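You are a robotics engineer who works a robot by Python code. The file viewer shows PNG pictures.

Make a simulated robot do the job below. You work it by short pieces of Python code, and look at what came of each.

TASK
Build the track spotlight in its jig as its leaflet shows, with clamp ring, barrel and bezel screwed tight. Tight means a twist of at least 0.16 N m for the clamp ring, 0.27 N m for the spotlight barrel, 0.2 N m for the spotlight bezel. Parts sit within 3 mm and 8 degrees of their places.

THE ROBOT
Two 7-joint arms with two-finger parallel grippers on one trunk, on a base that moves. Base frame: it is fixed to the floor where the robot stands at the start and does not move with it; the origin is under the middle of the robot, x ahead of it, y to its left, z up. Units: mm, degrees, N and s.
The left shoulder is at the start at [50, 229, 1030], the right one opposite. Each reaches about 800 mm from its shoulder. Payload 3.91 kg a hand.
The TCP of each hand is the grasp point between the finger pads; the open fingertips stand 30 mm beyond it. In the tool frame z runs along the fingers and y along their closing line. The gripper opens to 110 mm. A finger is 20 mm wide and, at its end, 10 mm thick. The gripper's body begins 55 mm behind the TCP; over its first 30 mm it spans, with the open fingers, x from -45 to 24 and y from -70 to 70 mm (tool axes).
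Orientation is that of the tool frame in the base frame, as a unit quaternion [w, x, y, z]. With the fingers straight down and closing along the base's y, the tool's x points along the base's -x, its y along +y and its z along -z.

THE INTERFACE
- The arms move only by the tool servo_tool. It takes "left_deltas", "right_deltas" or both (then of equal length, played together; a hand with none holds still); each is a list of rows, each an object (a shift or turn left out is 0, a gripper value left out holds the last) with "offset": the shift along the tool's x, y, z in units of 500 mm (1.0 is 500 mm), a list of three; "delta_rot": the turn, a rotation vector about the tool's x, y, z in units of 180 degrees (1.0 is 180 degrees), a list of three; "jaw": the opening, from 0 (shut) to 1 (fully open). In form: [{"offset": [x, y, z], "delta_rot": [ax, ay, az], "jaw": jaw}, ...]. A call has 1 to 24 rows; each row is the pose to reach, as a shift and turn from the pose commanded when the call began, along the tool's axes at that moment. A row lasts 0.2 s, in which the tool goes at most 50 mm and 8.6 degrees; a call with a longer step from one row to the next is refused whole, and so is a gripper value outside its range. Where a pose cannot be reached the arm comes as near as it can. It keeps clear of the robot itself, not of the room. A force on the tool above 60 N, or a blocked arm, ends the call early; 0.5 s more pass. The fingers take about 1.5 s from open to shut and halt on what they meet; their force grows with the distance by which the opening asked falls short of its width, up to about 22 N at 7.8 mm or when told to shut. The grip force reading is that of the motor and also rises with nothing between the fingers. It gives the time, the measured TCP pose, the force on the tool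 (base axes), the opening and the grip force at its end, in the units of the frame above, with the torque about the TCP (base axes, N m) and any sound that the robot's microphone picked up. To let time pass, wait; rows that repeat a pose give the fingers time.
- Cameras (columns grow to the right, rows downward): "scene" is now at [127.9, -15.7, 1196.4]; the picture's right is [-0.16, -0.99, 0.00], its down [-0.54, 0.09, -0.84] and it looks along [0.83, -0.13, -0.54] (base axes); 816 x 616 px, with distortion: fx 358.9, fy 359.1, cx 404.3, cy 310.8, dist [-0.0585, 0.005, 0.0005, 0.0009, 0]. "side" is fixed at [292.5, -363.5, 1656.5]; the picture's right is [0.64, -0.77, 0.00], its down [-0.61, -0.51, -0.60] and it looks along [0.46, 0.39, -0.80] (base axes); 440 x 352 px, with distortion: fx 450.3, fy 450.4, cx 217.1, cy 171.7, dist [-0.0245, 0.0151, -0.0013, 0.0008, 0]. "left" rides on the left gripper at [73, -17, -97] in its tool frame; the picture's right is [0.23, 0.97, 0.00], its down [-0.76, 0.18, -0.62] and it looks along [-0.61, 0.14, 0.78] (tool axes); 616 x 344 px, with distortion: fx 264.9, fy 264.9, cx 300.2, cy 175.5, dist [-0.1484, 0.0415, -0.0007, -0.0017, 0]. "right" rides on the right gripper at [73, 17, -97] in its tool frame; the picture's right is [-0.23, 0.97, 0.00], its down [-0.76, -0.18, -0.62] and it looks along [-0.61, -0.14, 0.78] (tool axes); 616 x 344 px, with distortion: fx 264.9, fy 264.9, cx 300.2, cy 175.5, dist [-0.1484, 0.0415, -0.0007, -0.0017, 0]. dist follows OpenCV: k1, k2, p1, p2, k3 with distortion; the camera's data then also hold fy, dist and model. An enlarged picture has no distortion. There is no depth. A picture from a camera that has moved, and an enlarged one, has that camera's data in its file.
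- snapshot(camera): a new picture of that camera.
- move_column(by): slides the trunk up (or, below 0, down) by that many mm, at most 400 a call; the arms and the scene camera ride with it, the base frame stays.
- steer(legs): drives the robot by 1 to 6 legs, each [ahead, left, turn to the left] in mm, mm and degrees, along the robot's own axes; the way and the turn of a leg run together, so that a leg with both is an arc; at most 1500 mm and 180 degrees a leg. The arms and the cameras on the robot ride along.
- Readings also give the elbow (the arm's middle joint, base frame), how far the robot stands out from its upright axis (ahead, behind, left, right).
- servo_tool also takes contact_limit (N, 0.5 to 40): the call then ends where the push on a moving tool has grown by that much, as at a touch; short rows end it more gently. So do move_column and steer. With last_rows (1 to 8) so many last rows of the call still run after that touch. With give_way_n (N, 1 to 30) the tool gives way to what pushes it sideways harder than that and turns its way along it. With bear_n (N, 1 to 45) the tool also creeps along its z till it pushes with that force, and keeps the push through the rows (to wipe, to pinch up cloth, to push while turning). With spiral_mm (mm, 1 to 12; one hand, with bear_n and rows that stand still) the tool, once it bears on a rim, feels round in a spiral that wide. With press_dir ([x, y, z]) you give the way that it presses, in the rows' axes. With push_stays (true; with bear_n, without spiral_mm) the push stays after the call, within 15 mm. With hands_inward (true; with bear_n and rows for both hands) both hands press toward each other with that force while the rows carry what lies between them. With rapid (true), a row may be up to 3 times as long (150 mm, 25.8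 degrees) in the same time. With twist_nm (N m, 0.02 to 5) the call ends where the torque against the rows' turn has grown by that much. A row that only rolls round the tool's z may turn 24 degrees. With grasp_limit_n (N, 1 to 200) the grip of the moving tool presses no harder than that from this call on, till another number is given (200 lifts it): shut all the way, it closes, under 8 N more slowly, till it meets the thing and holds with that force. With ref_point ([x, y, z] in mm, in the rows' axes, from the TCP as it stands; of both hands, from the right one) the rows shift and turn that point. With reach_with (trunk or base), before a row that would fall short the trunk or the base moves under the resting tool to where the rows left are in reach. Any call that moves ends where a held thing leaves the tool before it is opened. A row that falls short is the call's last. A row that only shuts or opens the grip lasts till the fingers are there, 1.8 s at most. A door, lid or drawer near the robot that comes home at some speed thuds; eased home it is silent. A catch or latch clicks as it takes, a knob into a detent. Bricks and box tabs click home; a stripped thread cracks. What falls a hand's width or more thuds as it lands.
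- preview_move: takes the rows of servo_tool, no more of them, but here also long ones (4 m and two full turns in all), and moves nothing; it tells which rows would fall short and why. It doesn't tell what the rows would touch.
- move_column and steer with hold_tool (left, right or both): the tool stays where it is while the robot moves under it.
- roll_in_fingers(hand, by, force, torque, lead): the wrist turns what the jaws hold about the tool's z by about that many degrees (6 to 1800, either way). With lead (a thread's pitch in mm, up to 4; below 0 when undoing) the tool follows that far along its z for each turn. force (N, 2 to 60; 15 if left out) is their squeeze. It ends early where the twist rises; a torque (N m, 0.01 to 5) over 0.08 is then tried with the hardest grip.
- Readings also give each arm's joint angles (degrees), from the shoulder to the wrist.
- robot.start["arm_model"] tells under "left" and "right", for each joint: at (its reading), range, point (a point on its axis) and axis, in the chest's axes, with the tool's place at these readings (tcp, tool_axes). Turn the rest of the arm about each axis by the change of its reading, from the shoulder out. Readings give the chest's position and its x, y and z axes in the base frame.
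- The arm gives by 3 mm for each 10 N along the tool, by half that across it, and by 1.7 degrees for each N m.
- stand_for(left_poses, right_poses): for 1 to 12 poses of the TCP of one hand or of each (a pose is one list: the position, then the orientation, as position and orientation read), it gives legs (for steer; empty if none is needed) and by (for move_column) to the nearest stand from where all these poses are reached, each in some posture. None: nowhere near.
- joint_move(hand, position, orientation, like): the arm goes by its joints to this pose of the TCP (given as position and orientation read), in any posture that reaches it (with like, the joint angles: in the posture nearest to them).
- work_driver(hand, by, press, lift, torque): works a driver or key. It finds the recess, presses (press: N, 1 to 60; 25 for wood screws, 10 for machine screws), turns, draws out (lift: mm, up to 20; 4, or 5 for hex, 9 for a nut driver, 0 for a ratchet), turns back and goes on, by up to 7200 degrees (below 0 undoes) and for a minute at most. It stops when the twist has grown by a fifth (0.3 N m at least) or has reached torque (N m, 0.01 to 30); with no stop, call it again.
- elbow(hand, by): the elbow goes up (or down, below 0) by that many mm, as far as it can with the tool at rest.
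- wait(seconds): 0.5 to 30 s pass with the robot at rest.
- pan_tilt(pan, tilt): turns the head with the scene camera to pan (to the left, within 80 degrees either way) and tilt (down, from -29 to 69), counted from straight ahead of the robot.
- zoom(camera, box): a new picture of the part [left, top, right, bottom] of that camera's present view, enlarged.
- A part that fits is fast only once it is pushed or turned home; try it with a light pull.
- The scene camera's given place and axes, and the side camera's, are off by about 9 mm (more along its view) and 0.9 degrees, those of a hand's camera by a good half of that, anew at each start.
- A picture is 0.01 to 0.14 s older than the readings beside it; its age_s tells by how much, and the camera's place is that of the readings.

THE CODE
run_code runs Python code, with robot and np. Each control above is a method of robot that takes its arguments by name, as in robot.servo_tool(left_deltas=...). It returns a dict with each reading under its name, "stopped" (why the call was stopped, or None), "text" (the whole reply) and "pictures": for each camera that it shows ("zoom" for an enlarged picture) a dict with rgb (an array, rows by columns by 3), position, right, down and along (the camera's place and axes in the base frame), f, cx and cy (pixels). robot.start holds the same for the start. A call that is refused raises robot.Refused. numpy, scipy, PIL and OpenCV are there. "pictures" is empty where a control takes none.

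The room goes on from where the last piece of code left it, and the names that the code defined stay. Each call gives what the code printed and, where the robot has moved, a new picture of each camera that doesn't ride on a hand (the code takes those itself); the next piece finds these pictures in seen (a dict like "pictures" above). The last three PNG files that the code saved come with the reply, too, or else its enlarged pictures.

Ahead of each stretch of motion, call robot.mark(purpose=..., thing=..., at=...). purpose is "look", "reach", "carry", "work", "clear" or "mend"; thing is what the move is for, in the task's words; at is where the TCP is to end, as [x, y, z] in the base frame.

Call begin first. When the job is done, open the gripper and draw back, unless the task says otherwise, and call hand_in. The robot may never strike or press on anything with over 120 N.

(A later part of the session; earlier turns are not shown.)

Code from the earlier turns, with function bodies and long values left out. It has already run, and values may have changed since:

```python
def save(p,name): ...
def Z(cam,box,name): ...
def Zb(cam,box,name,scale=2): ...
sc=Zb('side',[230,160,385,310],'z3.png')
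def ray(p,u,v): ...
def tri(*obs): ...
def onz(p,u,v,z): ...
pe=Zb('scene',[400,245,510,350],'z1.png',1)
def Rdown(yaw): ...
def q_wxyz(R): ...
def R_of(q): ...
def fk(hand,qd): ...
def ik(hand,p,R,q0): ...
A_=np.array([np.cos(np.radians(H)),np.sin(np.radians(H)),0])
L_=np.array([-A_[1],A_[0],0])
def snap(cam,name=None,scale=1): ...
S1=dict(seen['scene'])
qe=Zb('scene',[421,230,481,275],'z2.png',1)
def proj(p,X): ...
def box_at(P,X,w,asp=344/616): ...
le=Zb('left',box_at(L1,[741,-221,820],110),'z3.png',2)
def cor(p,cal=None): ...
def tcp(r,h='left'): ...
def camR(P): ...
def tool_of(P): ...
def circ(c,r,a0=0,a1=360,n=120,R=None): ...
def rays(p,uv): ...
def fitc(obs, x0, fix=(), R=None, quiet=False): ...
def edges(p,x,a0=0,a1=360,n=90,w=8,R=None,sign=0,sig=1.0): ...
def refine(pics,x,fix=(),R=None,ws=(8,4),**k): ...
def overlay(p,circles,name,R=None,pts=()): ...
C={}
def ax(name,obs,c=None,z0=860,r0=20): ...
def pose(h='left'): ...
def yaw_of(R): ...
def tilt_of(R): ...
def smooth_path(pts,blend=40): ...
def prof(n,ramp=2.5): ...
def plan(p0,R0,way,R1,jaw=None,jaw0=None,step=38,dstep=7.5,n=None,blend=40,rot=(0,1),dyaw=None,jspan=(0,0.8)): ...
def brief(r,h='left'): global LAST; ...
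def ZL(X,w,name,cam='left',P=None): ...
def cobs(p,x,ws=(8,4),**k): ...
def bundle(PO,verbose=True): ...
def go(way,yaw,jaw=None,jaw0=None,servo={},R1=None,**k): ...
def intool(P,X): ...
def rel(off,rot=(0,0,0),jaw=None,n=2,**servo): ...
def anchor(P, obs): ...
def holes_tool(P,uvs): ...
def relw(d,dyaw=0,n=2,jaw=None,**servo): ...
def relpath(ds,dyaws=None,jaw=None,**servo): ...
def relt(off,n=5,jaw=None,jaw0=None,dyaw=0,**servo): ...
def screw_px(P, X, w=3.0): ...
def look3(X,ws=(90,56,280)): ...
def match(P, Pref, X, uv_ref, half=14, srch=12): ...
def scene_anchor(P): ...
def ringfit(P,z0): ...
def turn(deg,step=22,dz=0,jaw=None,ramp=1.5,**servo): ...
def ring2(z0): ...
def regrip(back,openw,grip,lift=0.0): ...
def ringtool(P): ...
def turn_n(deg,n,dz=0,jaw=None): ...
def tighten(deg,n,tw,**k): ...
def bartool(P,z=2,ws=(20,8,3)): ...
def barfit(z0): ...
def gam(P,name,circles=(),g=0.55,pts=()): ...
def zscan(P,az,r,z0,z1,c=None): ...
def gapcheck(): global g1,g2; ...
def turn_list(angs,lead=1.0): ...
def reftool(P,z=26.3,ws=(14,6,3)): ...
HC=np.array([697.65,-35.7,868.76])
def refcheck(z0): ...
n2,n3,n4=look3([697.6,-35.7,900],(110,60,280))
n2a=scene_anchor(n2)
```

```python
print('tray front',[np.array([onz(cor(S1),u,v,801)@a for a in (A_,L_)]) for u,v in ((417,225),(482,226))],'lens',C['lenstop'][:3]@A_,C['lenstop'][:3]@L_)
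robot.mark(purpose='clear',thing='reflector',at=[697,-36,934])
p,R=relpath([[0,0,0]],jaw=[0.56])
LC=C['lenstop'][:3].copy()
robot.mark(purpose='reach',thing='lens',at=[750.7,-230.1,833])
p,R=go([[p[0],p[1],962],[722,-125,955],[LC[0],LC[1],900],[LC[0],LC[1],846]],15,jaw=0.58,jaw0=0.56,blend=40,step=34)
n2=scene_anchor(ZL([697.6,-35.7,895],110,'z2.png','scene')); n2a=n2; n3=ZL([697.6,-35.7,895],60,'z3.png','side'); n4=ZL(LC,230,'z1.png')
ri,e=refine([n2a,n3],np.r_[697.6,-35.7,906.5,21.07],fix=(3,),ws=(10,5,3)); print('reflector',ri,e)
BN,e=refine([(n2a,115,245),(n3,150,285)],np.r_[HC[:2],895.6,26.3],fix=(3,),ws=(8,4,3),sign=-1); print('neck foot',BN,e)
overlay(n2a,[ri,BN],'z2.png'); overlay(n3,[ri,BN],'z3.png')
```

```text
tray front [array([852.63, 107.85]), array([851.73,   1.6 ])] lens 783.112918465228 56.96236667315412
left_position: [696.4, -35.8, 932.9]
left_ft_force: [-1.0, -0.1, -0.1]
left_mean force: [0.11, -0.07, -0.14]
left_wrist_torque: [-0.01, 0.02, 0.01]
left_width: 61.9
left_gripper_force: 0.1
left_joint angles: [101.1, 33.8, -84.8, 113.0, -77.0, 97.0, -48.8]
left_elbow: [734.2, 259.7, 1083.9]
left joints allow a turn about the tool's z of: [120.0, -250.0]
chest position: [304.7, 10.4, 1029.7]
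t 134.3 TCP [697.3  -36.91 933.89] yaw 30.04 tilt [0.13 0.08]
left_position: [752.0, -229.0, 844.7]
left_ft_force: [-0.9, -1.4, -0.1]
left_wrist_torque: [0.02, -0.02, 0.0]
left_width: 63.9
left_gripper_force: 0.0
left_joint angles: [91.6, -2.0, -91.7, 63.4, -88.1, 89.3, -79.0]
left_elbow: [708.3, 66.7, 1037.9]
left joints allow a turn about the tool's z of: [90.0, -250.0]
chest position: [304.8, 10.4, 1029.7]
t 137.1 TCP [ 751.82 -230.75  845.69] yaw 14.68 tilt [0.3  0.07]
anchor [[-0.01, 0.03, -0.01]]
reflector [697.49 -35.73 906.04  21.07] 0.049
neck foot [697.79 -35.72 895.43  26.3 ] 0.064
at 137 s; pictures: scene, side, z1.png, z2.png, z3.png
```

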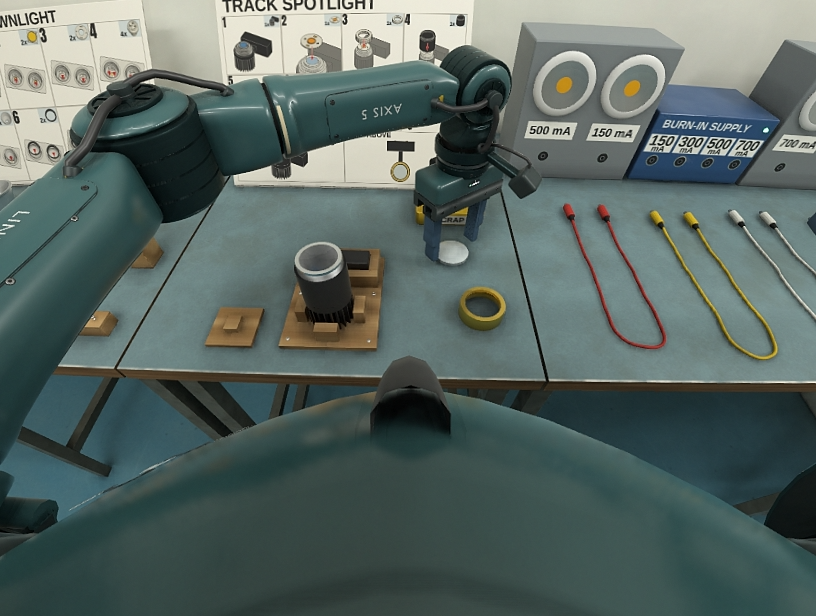

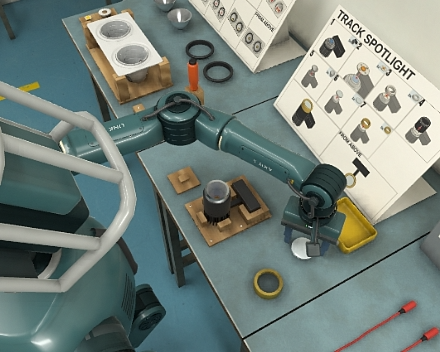

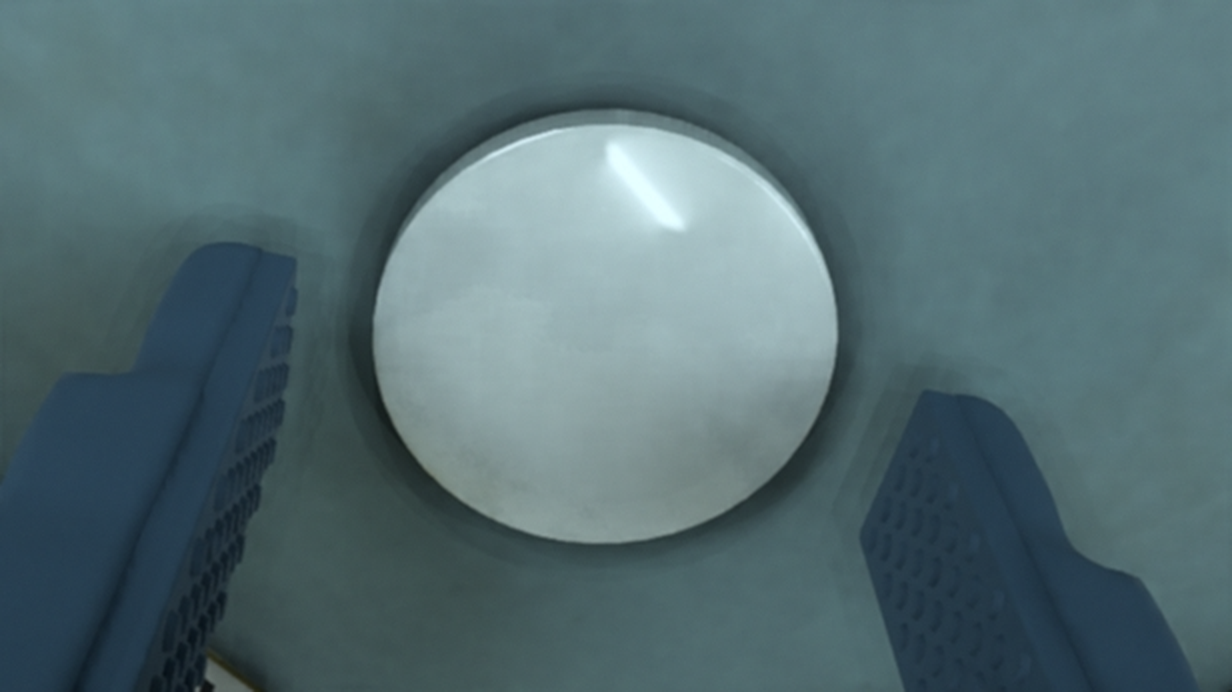

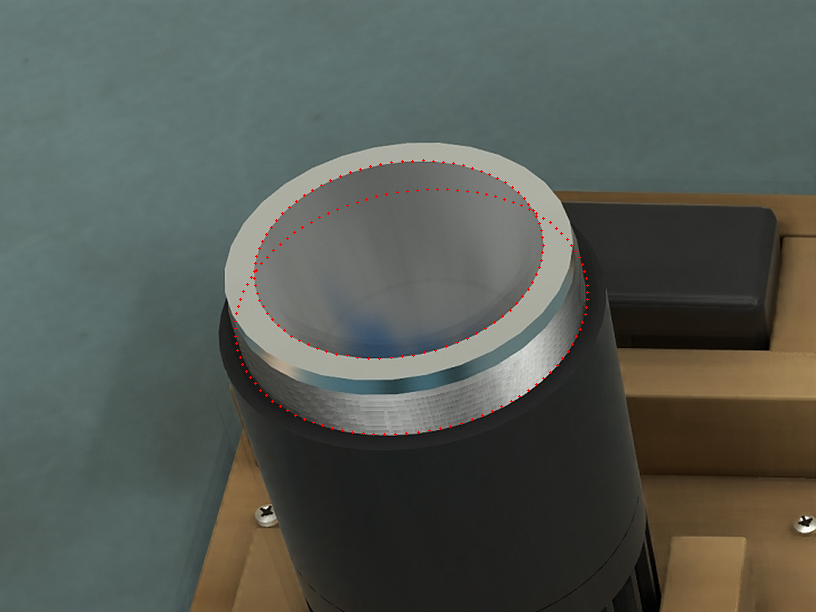

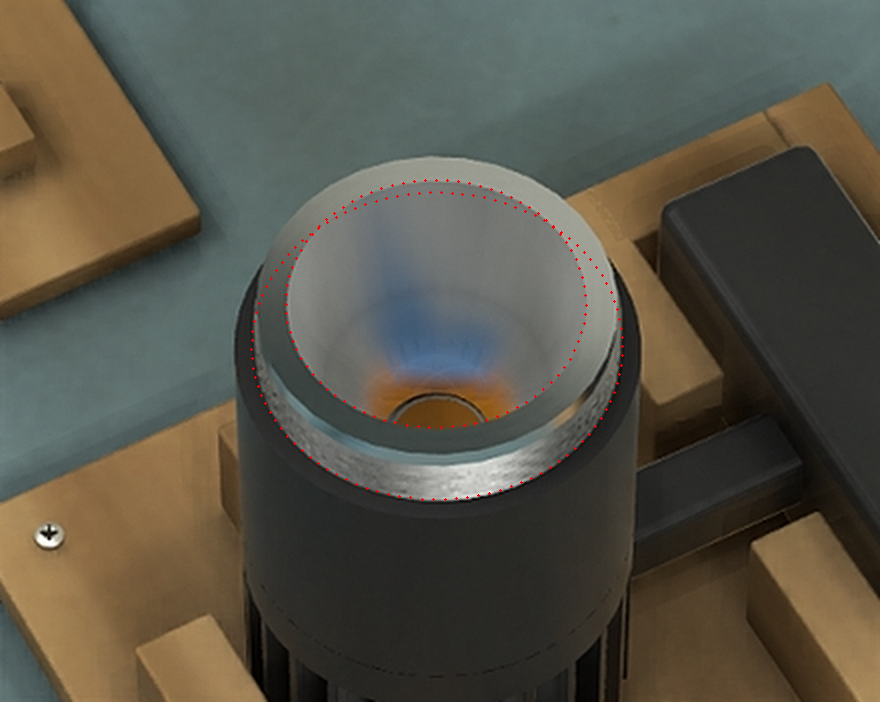

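```python
k2=ZL(LC,66,'z2.png','scene'); k3=ZL(LC,56,'z3.png','side')
lt,e=refine([qe,le,sc,pe],C['lenstop'],ws=(4,3),sign=-1); print('top rim, earlier views',lt,e)
for P in (qe,le,sc,pe,k2): print('  ',refine([P],lt,fix=(2,),ws=(4,3),sign=-1))
y,e=refine([n4],lt,fix=(2,),ws=(16,6,3),sign=-1); print('hand fix z',y,e,intool(n4,y))
y2,e=refine([n4],np.r_[y[:3],25.2],fix=(3,),ws=(4,3),sign=-1); print('hand fix r',y2,e,intool(n4,y2))
lb_,e=fitc([(n4,[(605,108),(520,124),(700,128)])],y2,fix=(0,1,3)); print('rim bottom hand',lb_,e)
lb2,e=fitc([(qe,[(425,481),(300,458),(560,455)])],lt,fix=(0,1,3)); print('rim bottom scene',lb2,e)
tp,tR=tool_of(n4); tips=tp+tR.apply([[9.55,32.6,29.8],[9.55,-32.6,29.8]])
overlay(n4,[y2,lb_],'z1.png',pts=tips); overlay(k2,[lt,lb2],'z2.png',pts=tips); overlay(qe,[lt,lb2],'z3.png')
```

```text
top rim, earlier views [ 750.08 -229.73  807.81   25.15] 0.125
   (array([ 749.92, -229.63,  807.81,   25.08]), 0.028)
   (array([ 750.74, -230.11,  807.81,   25.2 ]), 0.025)
   (array([ 749.91, -229.6 ,  807.81,   25.18]), 0.06)
   (array([ 750.13, -229.78,  807.81,   25.17]), 0.054)
   (array([ 749.9 , -229.68,  807.81,   25.09]), 0.03)
hand fix z [ 749.98 -230.95  807.81   25.16] 0.017 [ 2.03  0.28 37.86]
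hand fix r [ 750.06 -230.89  807.62   25.2 ] 0.017 [ 1.93  0.31 38.05]
rim bottom hand [ 750.06 -230.89  803.15   25.2 ] 0.055
rim bottom scene [ 750.08 -229.73  802.82   25.15] 0.348
at 137 s; pictures: z1.png, z2.png, z3.png
```

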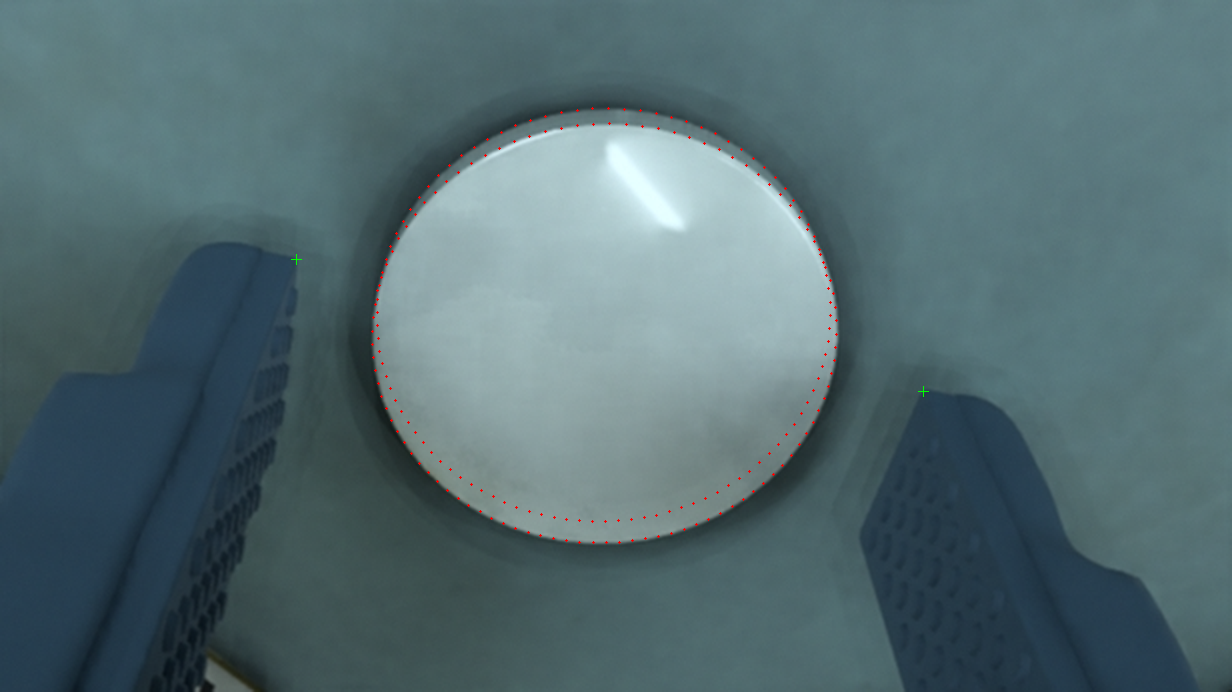

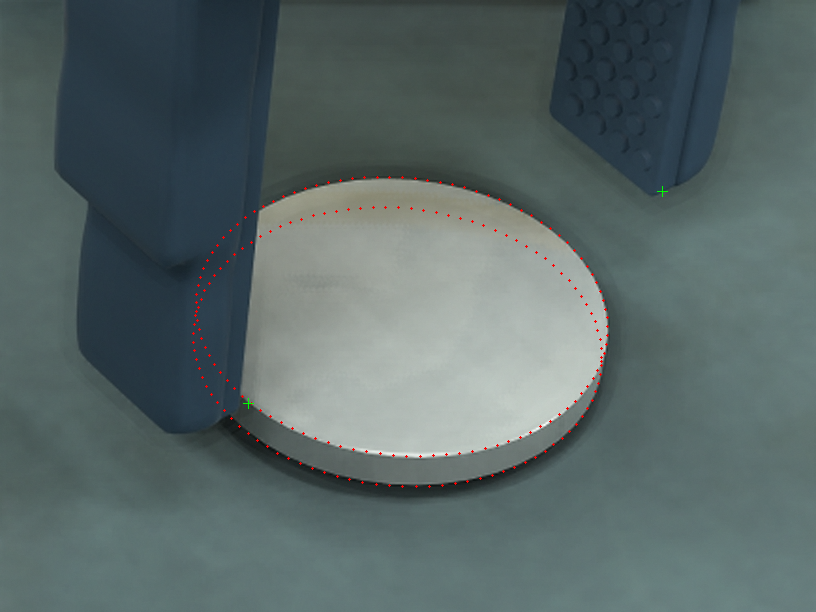

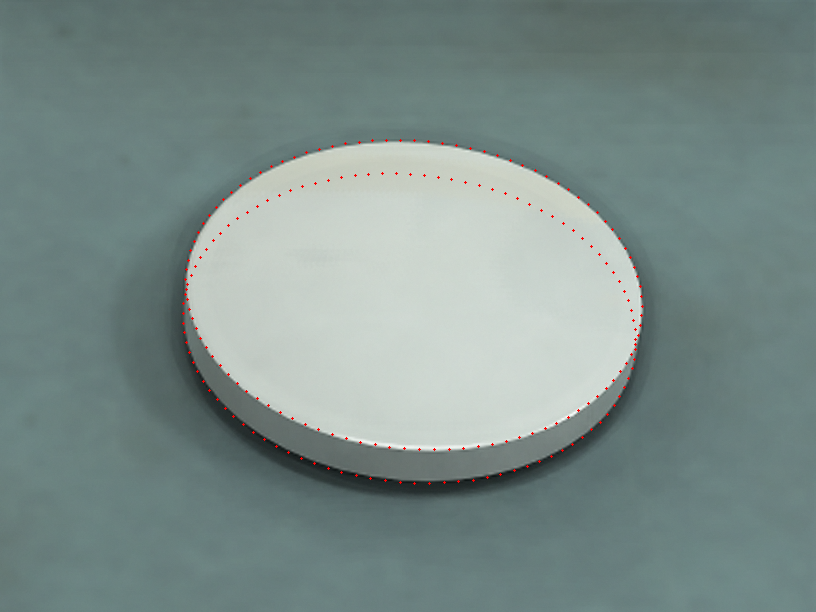

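```python
p,R=relt([1.6,0.3,11.1],n=5,jaw=0.515,jaw0=0.58)
def lenstool(P,z=26.8,ws=(14,6,3),arcs=None):
    tp,tR=tool_of(P); pics=[P] if arcs is None else [(P,a,b) for a,b in arcs]
    y,e=refine(pics,np.r_[tp+tR.apply([0,0,z]),25.17],fix=(2,3),ws=ws,sign=-1)
    y,e=refine(pics,y,fix=(3,),ws=(4,3),sign=-1); print('lens',y,e,'in tool',intool(P,y)); return y
n4=ZL(LC,230,'z1.png'); y=lenstool(n4); overlay(n4,[y],'z1.png'); k2=ZL(LC,66,'z2.png','scene')
```

```text
left_position: [749.0, -229.0, 833.4]
left_ft_force: [-0.2, 0.1, 1.1]
left_wrist_torque: [-0.02, -0.01, -0.01]
left_width: 56.8
left_gripper_force: 0.1
left_joint angles: [90.8, -1.8, -92.2, 64.4, -88.6, 88.4, -78.4]
left_elbow: [713.2, 68.5, 1032.6]
left joints allow a turn about the tool's z of: [90.0, -250.0]
chest position: [304.7, 10.3, 1029.7]
t 138.4 TCP [ 750.03 -229.5   834.15] yaw 14.59 tilt [0.33 0.1 ]
lens [ 751.   -230.42  805.9    25.17] 0.019 in tool [-0.54 -1.14 28.25]
at 138 s; pictures: scene, side, z1.png, z2.png
```

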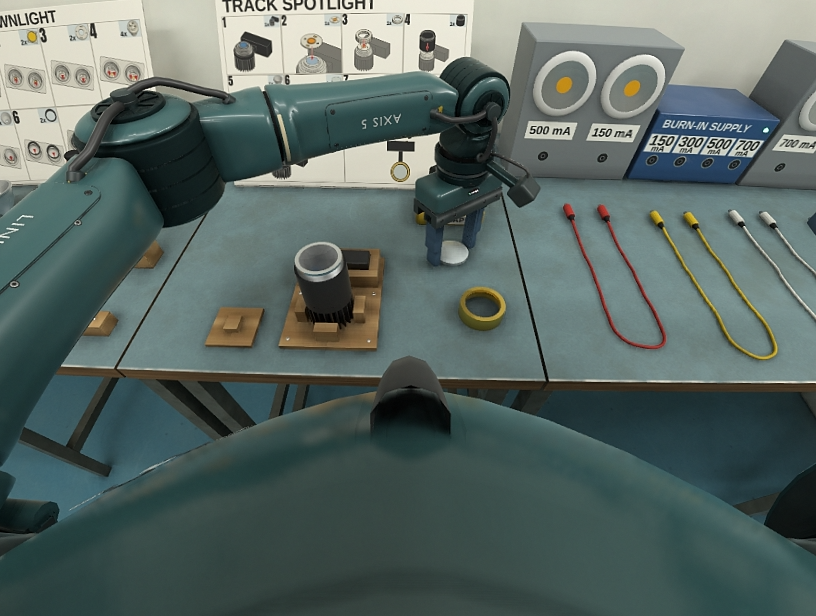

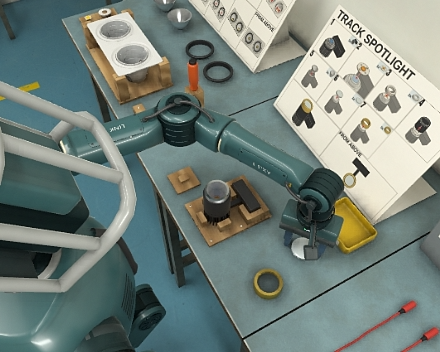

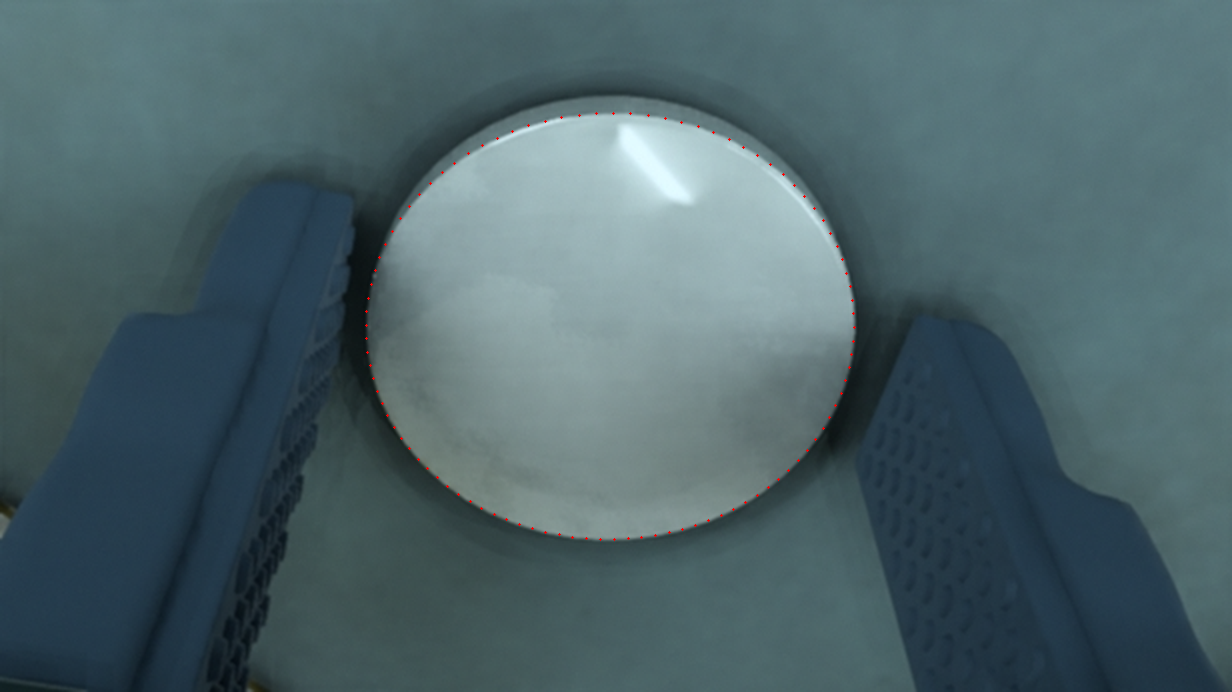

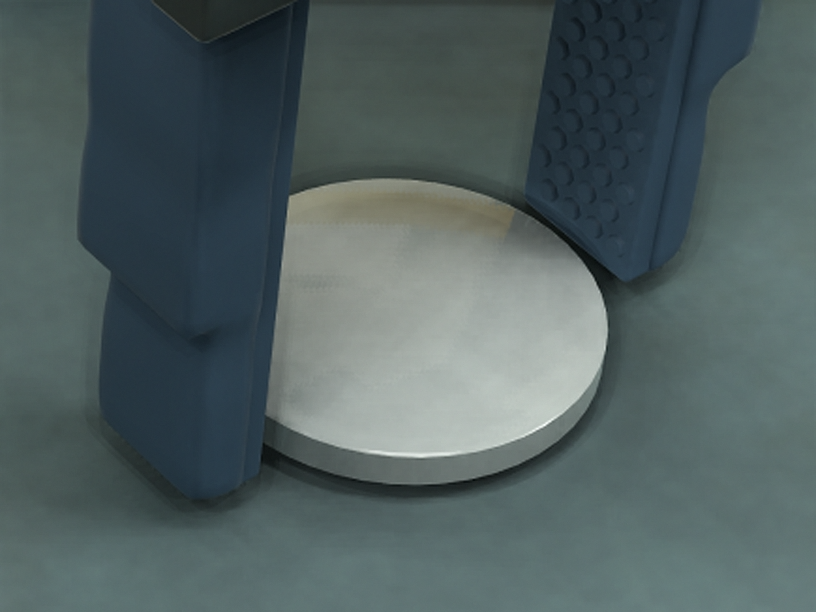

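```python
row={'offset':[-0.3/500,-0.8/500,1.4/500]}
p,R=brief(robot.servo_tool(left_deltas=[row,row,dict(row,jaw=0)],grasp_limit_n=10))
n4=ZL(LC,230,'z1.png'); y=lenstool(n4,arcs=[(-45,75),(135,255)]); overlay(n4,[y],'z1.png'); k2=ZL(LC,66,'z2.png','scene')
```

```text
left_position: [747.8, -230.4, 832.8]
left_ft_force: [-0.7, 1.1, -0.8]
left_mean force: [-0.06, -0.2, -0.17]
left_wrist_torque: [0.05, -0.01, 0.01]
left_width: 49.6
left_gripper_force: 9.0
left_joint angles: [90.6, -2.0, -92.3, 64.1, -88.7, 88.2, -78.4]
left_elbow: [710.0, 66.5, 1031.6]
left joints allow a turn about the tool's z of: [90.0, -250.0]
chest position: [304.7, 10.4, 1029.7]
t 139.7 TCP [ 748.68 -231.16  832.79] yaw 14.64 tilt [0.2  0.08]
lens [ 750.   -230.82  806.51   25.17] 0.022 in tool [-1.27 -0.01 26.29]
at 140 s; pictures: scene, side, z1.png, z2.png
```

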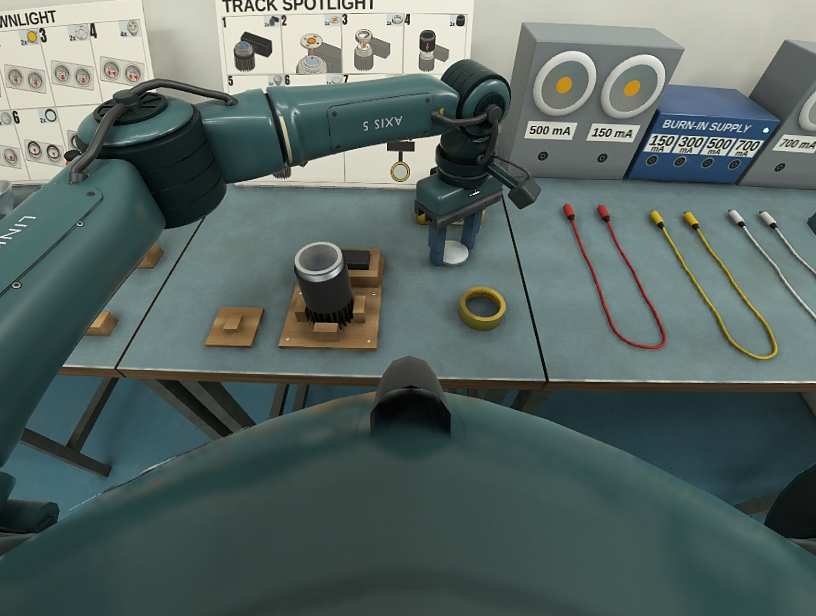

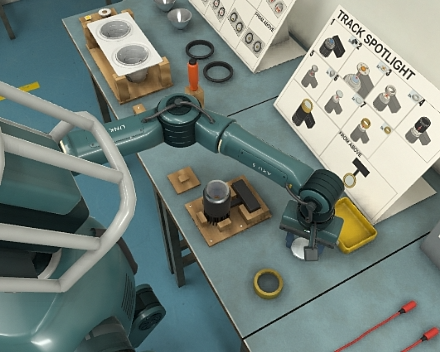

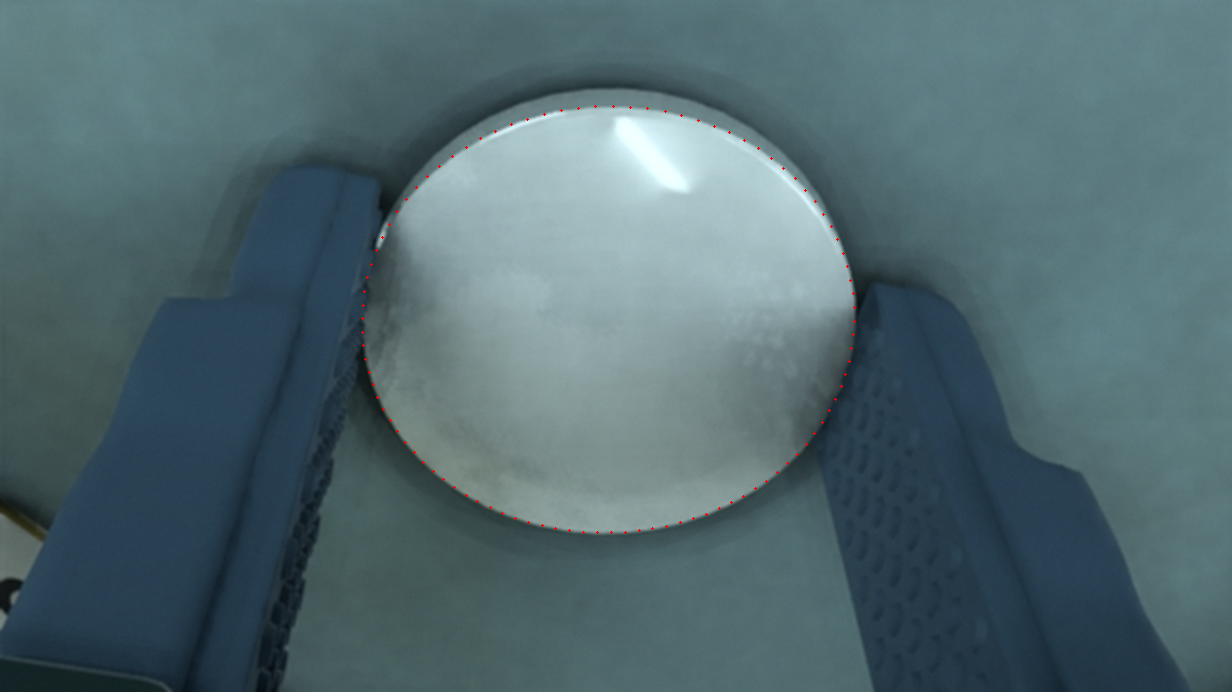

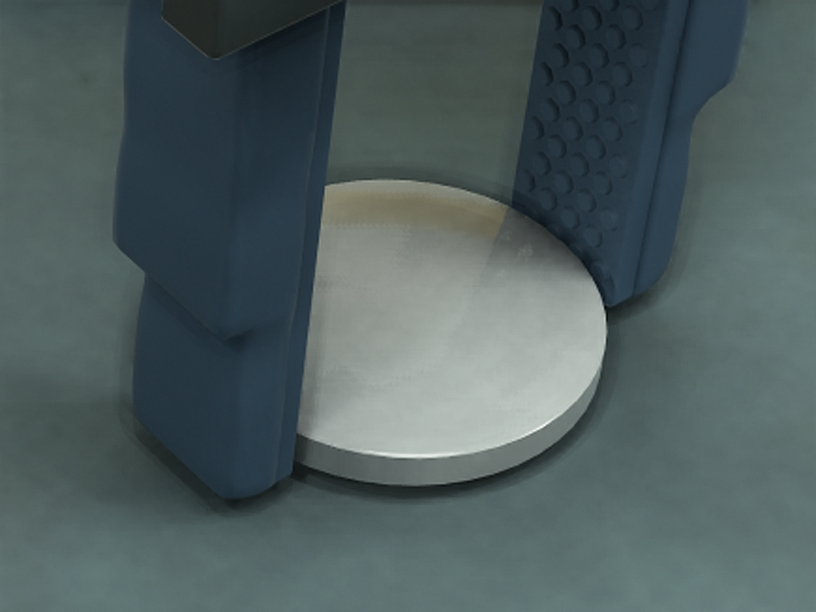

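```python
robot.mark(purpose='carry',thing='lens',at=[696.6,-36.5,937])
p,R=go([[p[0],p[1],905],[722,-125,962],[696.6,-36.5,966],[696.6,-36.5,944]],38,blend=42,step=30,rot=(0.15,0.9))
n2,n3,n4=look3([697.6,-35.7,902],(110,60,280)); n2a=scene_anchor(n2)
y=lenstool(n4,26.3,(8,4),arcs=[(-25,95),(155,275)])
def lenscheck(z0):
    lt,e=refine([(n2a,175,400),(n3,130,300)],np.r_[697.6,-35.7,z0,25.17],fix=(3,),ws=(10,5,3),sign=-1); print('lens fixed cams',lt,e)
    print('  scene only',refine([(n2a,170,440)],lt,fix=(3,),ws=(4,3),sign=-1))
    BN,e=refine([(n2a,160,245),(n3,150,285)],np.r_[HC[:2],895.6,26.3],fix=(3,),ws=(8,4,3),sign=-1); print('neck foot',BN,e)
    overlay(n2a,[lt,BN],'z2.png'); overlay(n3,[lt,BN],'z3.png'); return lt
lt=lenscheck(p[2]-26); overlay(n4,[y],'z1.png')
```

```text
left_position: [695.2, -34.8, 944.6]
left_ft_force: [0.5, -0.2, -1.0]
left_wrist_torque: [0.04, 0.02, -0.04]
left_width: 49.5
left_gripper_force: 8.4
left_joint angles: [102.9, 33.9, -83.8, 112.3, -74.9, 98.0, -41.0]
left_elbow: [734.1, 259.7, 1088.0]
left joints allow a turn about the tool's z of: [130.0, -220.0]
chest position: [305.6, 11.6, 1026.2]
t 142.7 TCP [696.61 -34.79 945.55] yaw 37.99 tilt [ 0.02 -0.07]
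anchor [[-0.06, -0.05, -0.06]]
lens [696.11 -36.2  922.14  25.17] 0.143 in tool [ 1.25 -0.77 23.41]
lens fixed cams [694.18 -37.02 921.6   25.17] 0.125
  scene only (array([688.3 , -35.91, 926.4 ,  25.17]), 0.285)
neck foot [697.7  -35.7  895.45  26.3 ] 0.076
at 143 s; pictures: scene, side, z2.png, z3.png, z1.png
```

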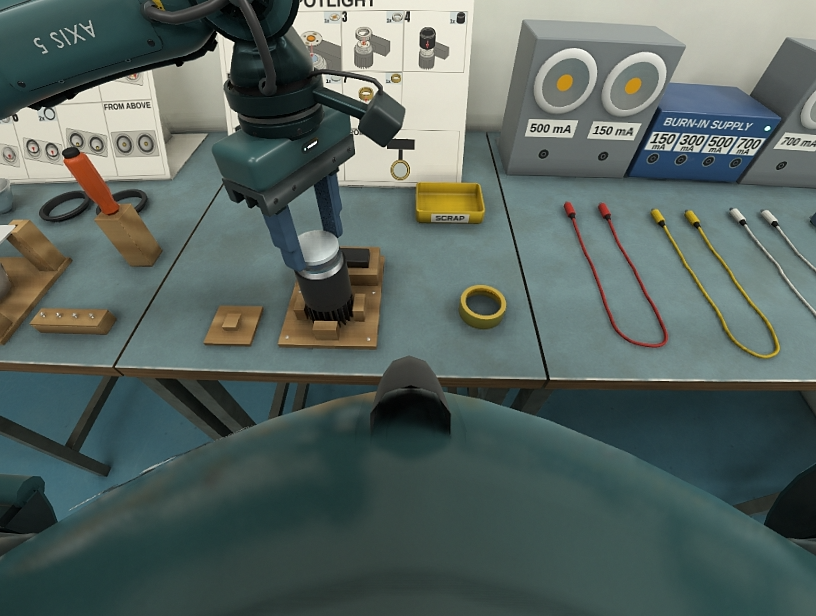

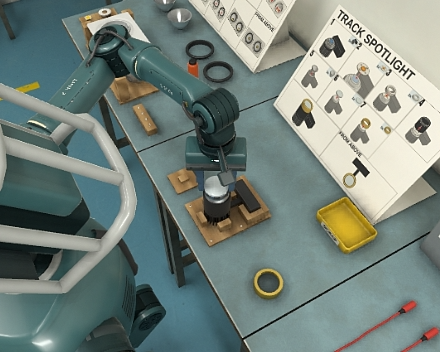

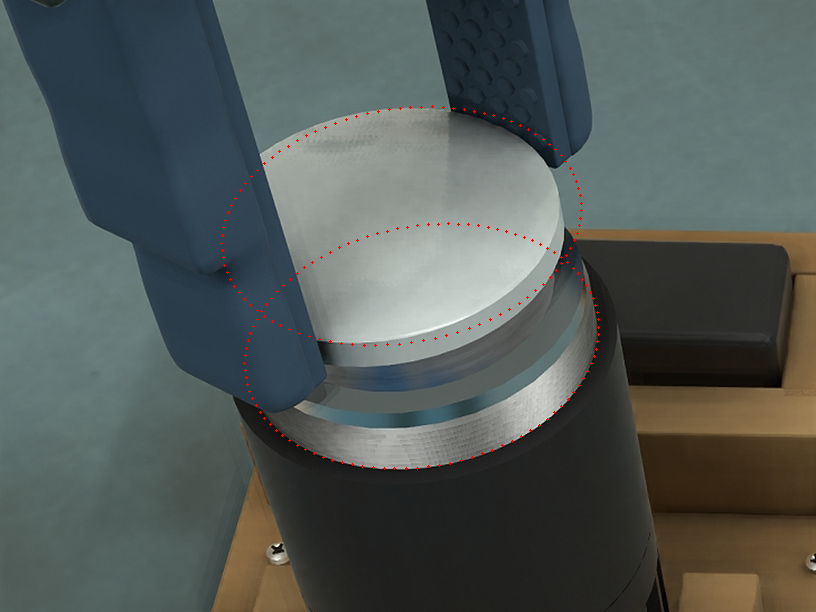

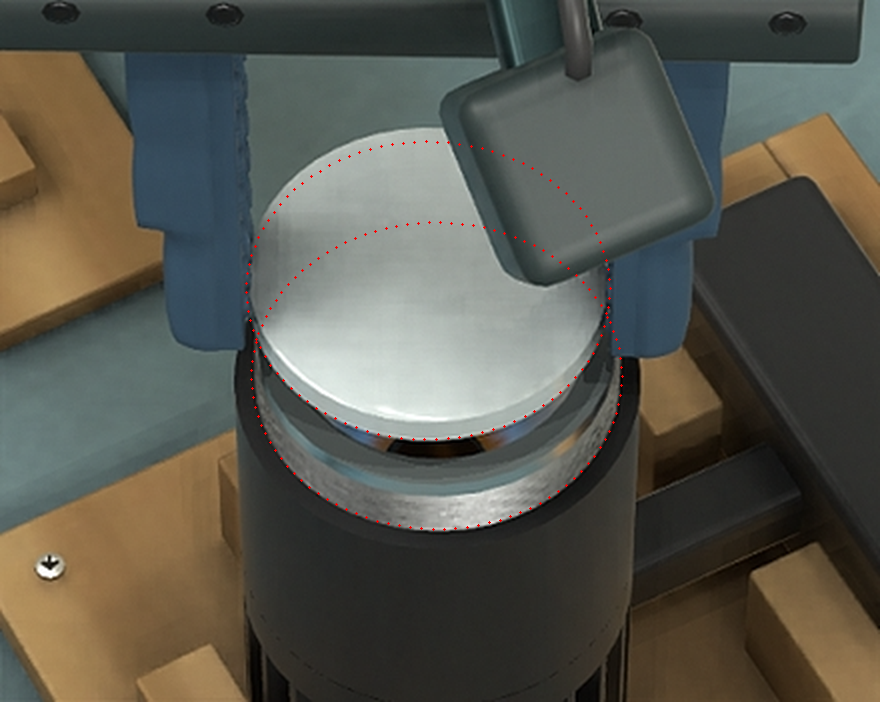

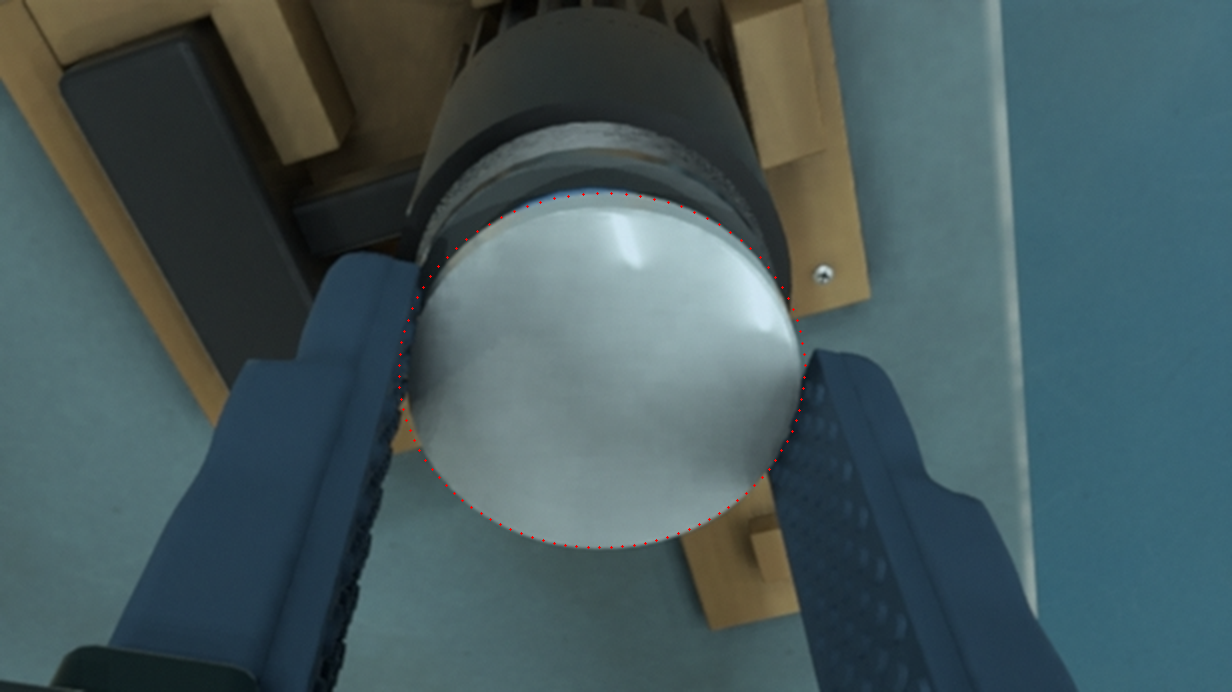

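```python
lt,e=fitc([(n2a,[(300,129),(410,107),(500,123),(559,195),(500,290),(420,333),(350,342)]),(n3,[(430,127),(300,172),(330,392),(420,420),(520,394)])],[697.6,-34,919,25.17],fix=(3,)); print(lt,e)
lt,e=refine([(n2a,175,440),(n3,20,100),(n3,160,280)],lt,fix=(3,),ws=(3,2.5),sign=-1); print('lens top',lt,e)
lbm,e=refine([(n2a,175,260),(n3,160,280)],lt-[0,0,4.5,0],fix=(3,),ws=(3,2.5),sign=-1); print('lens rim bottom',lbm,e)
tp,tR=tool_of(n4); y,e=refine([(n4,-25,95),(n4,165,265)],np.r_[tp+tR.apply([-1.27,0,26.3]),25.17],fix=(3,),ws=(2.5,2),sign=-1); print(y,e,intool(n4,y))
bn,e=refine([(n4,170,280)],np.r_[697.7,-35.7,895.5,26.3],fix=(2,3),ws=(10,4),sign=-1); print('neck foot in hand picture',bn,e,'lens - neck',y[:3]-bn[:3])
overlay(n2a,[lt,lbm],'z2.png'); overlay(n3,[lt,lbm],'z3.png'); overlay(n4,[y,bn],'z1.png')
```

```text
[698.33 -34.55 919.37  25.17] 0.13
lens top [697.52 -34.47 919.66  25.17] 0.104
lens rim bottom [697.11 -34.53 915.91  25.17] 0.122
[697.7  -33.93 918.91  25.17] 0.041 [-1.4   0.04 26.63]
neck foot in hand picture [698.13 -35.41 895.5   26.3 ] 0.111 lens - neck [-0.43  1.49 23.41]
at 143 s; pictures: z2.png, z3.png, z1.png
```

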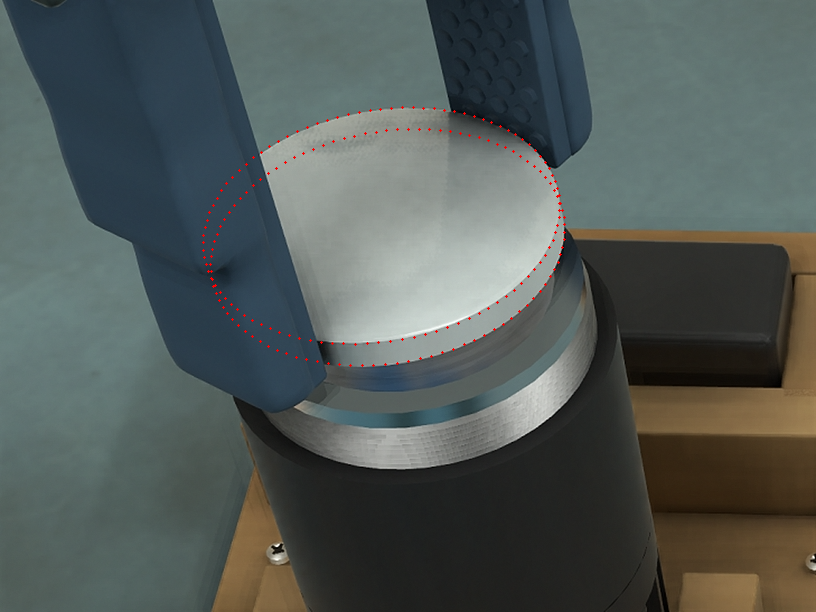

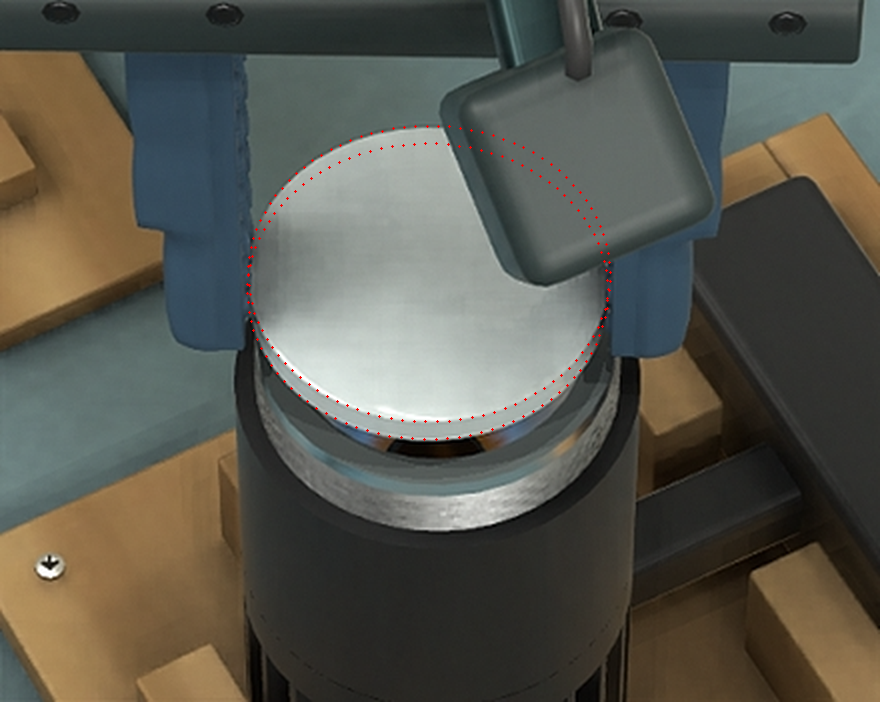

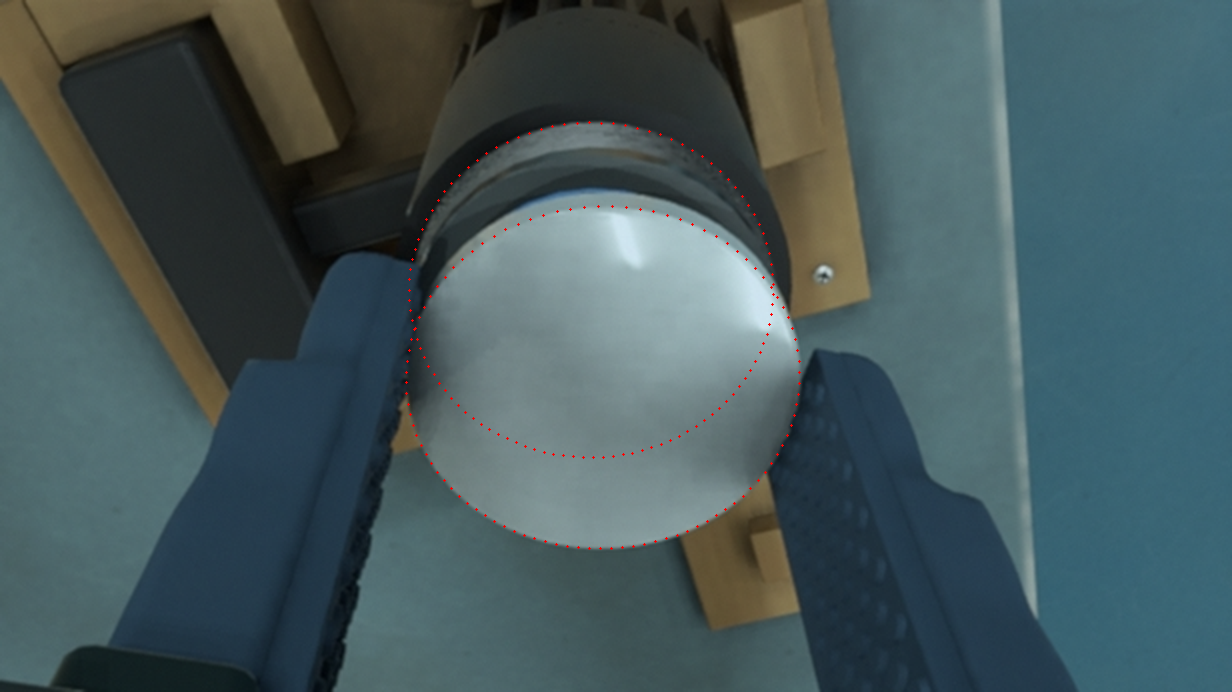

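```python
c=np.array([0.1,-1.1,0])
p,R=relpath([c*.6+[0,0,-1],c+[0,0,-3]]+[c+[0,0,-z] for z in (5,6.5,7.3,7.5)],contact_limit=3)
n2,n3,n4=look3([697.6,-35.7,902],(110,60,280)); n2a=scene_anchor(n2)
def lenscheck(x0,ws=(5,3,2.5)):
    lt,e=refine([(n2a,175,440),(n3,20,100),(n3,160,280)],np.r_[x0,25.17],fix=(3,),ws=ws,sign=-1); print('lens top',lt,e)
    BN,e=refine([(n2a,160,245),(n3,150,285)],np.r_[HC[:2],895.6,26.3],fix=(3,),ws=(8,4,3),sign=-1); print('neck foot',BN,e)
    tp,tR=tool_of(n4); y=tp+tR.apply([-1.35,0,26.5])
    bn,e=refine([(n4,170,280)],np.r_[697.7,-35.7,895.5,26.3],fix=(2,3),ws=(10,4),sign=-1); print('hand: lens - neck',y-bn[:3])
    overlay(n2a,[lt,BN],'z2.png'); overlay(n3,[lt,BN],'z3.png'); overlay(n4,[bn],'z1.png'); return lt
lt=lenscheck([697.6,-35.6,912])
```

```text
left_position: [695.9, -36.0, 937.9]
left_ft_force: [0.4, -1.2, -0.6]
left_wrist_torque: [0.0, -0.02, -0.02]
left_width: 49.5
left_gripper_force: 9.1
left_joint angles: [101.9, 33.9, -84.4, 112.8, -76.0, 97.2, -40.9]
left_elbow: [737.5, 260.2, 1085.6]
left joints allow a turn about the tool's z of: [130.0, -240.0]
chest position: [305.5, 11.6, 1026.2]
t 144.1 TCP [696.26 -36.88 935.87] yaw 37.98 tilt [-0.19 -0.18]
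anchor [[-0.07, -0.05, -0.07]]
lens top [697.34 -35.65 911.    25.17] 0.119
neck foot [697.7  -35.7  895.45  26.3 ] 0.075
hand: lens - neck [-0.45  0.59 13.86]
at 144 s; pictures: scene, side, z2.png, z3.png, z1.png
```

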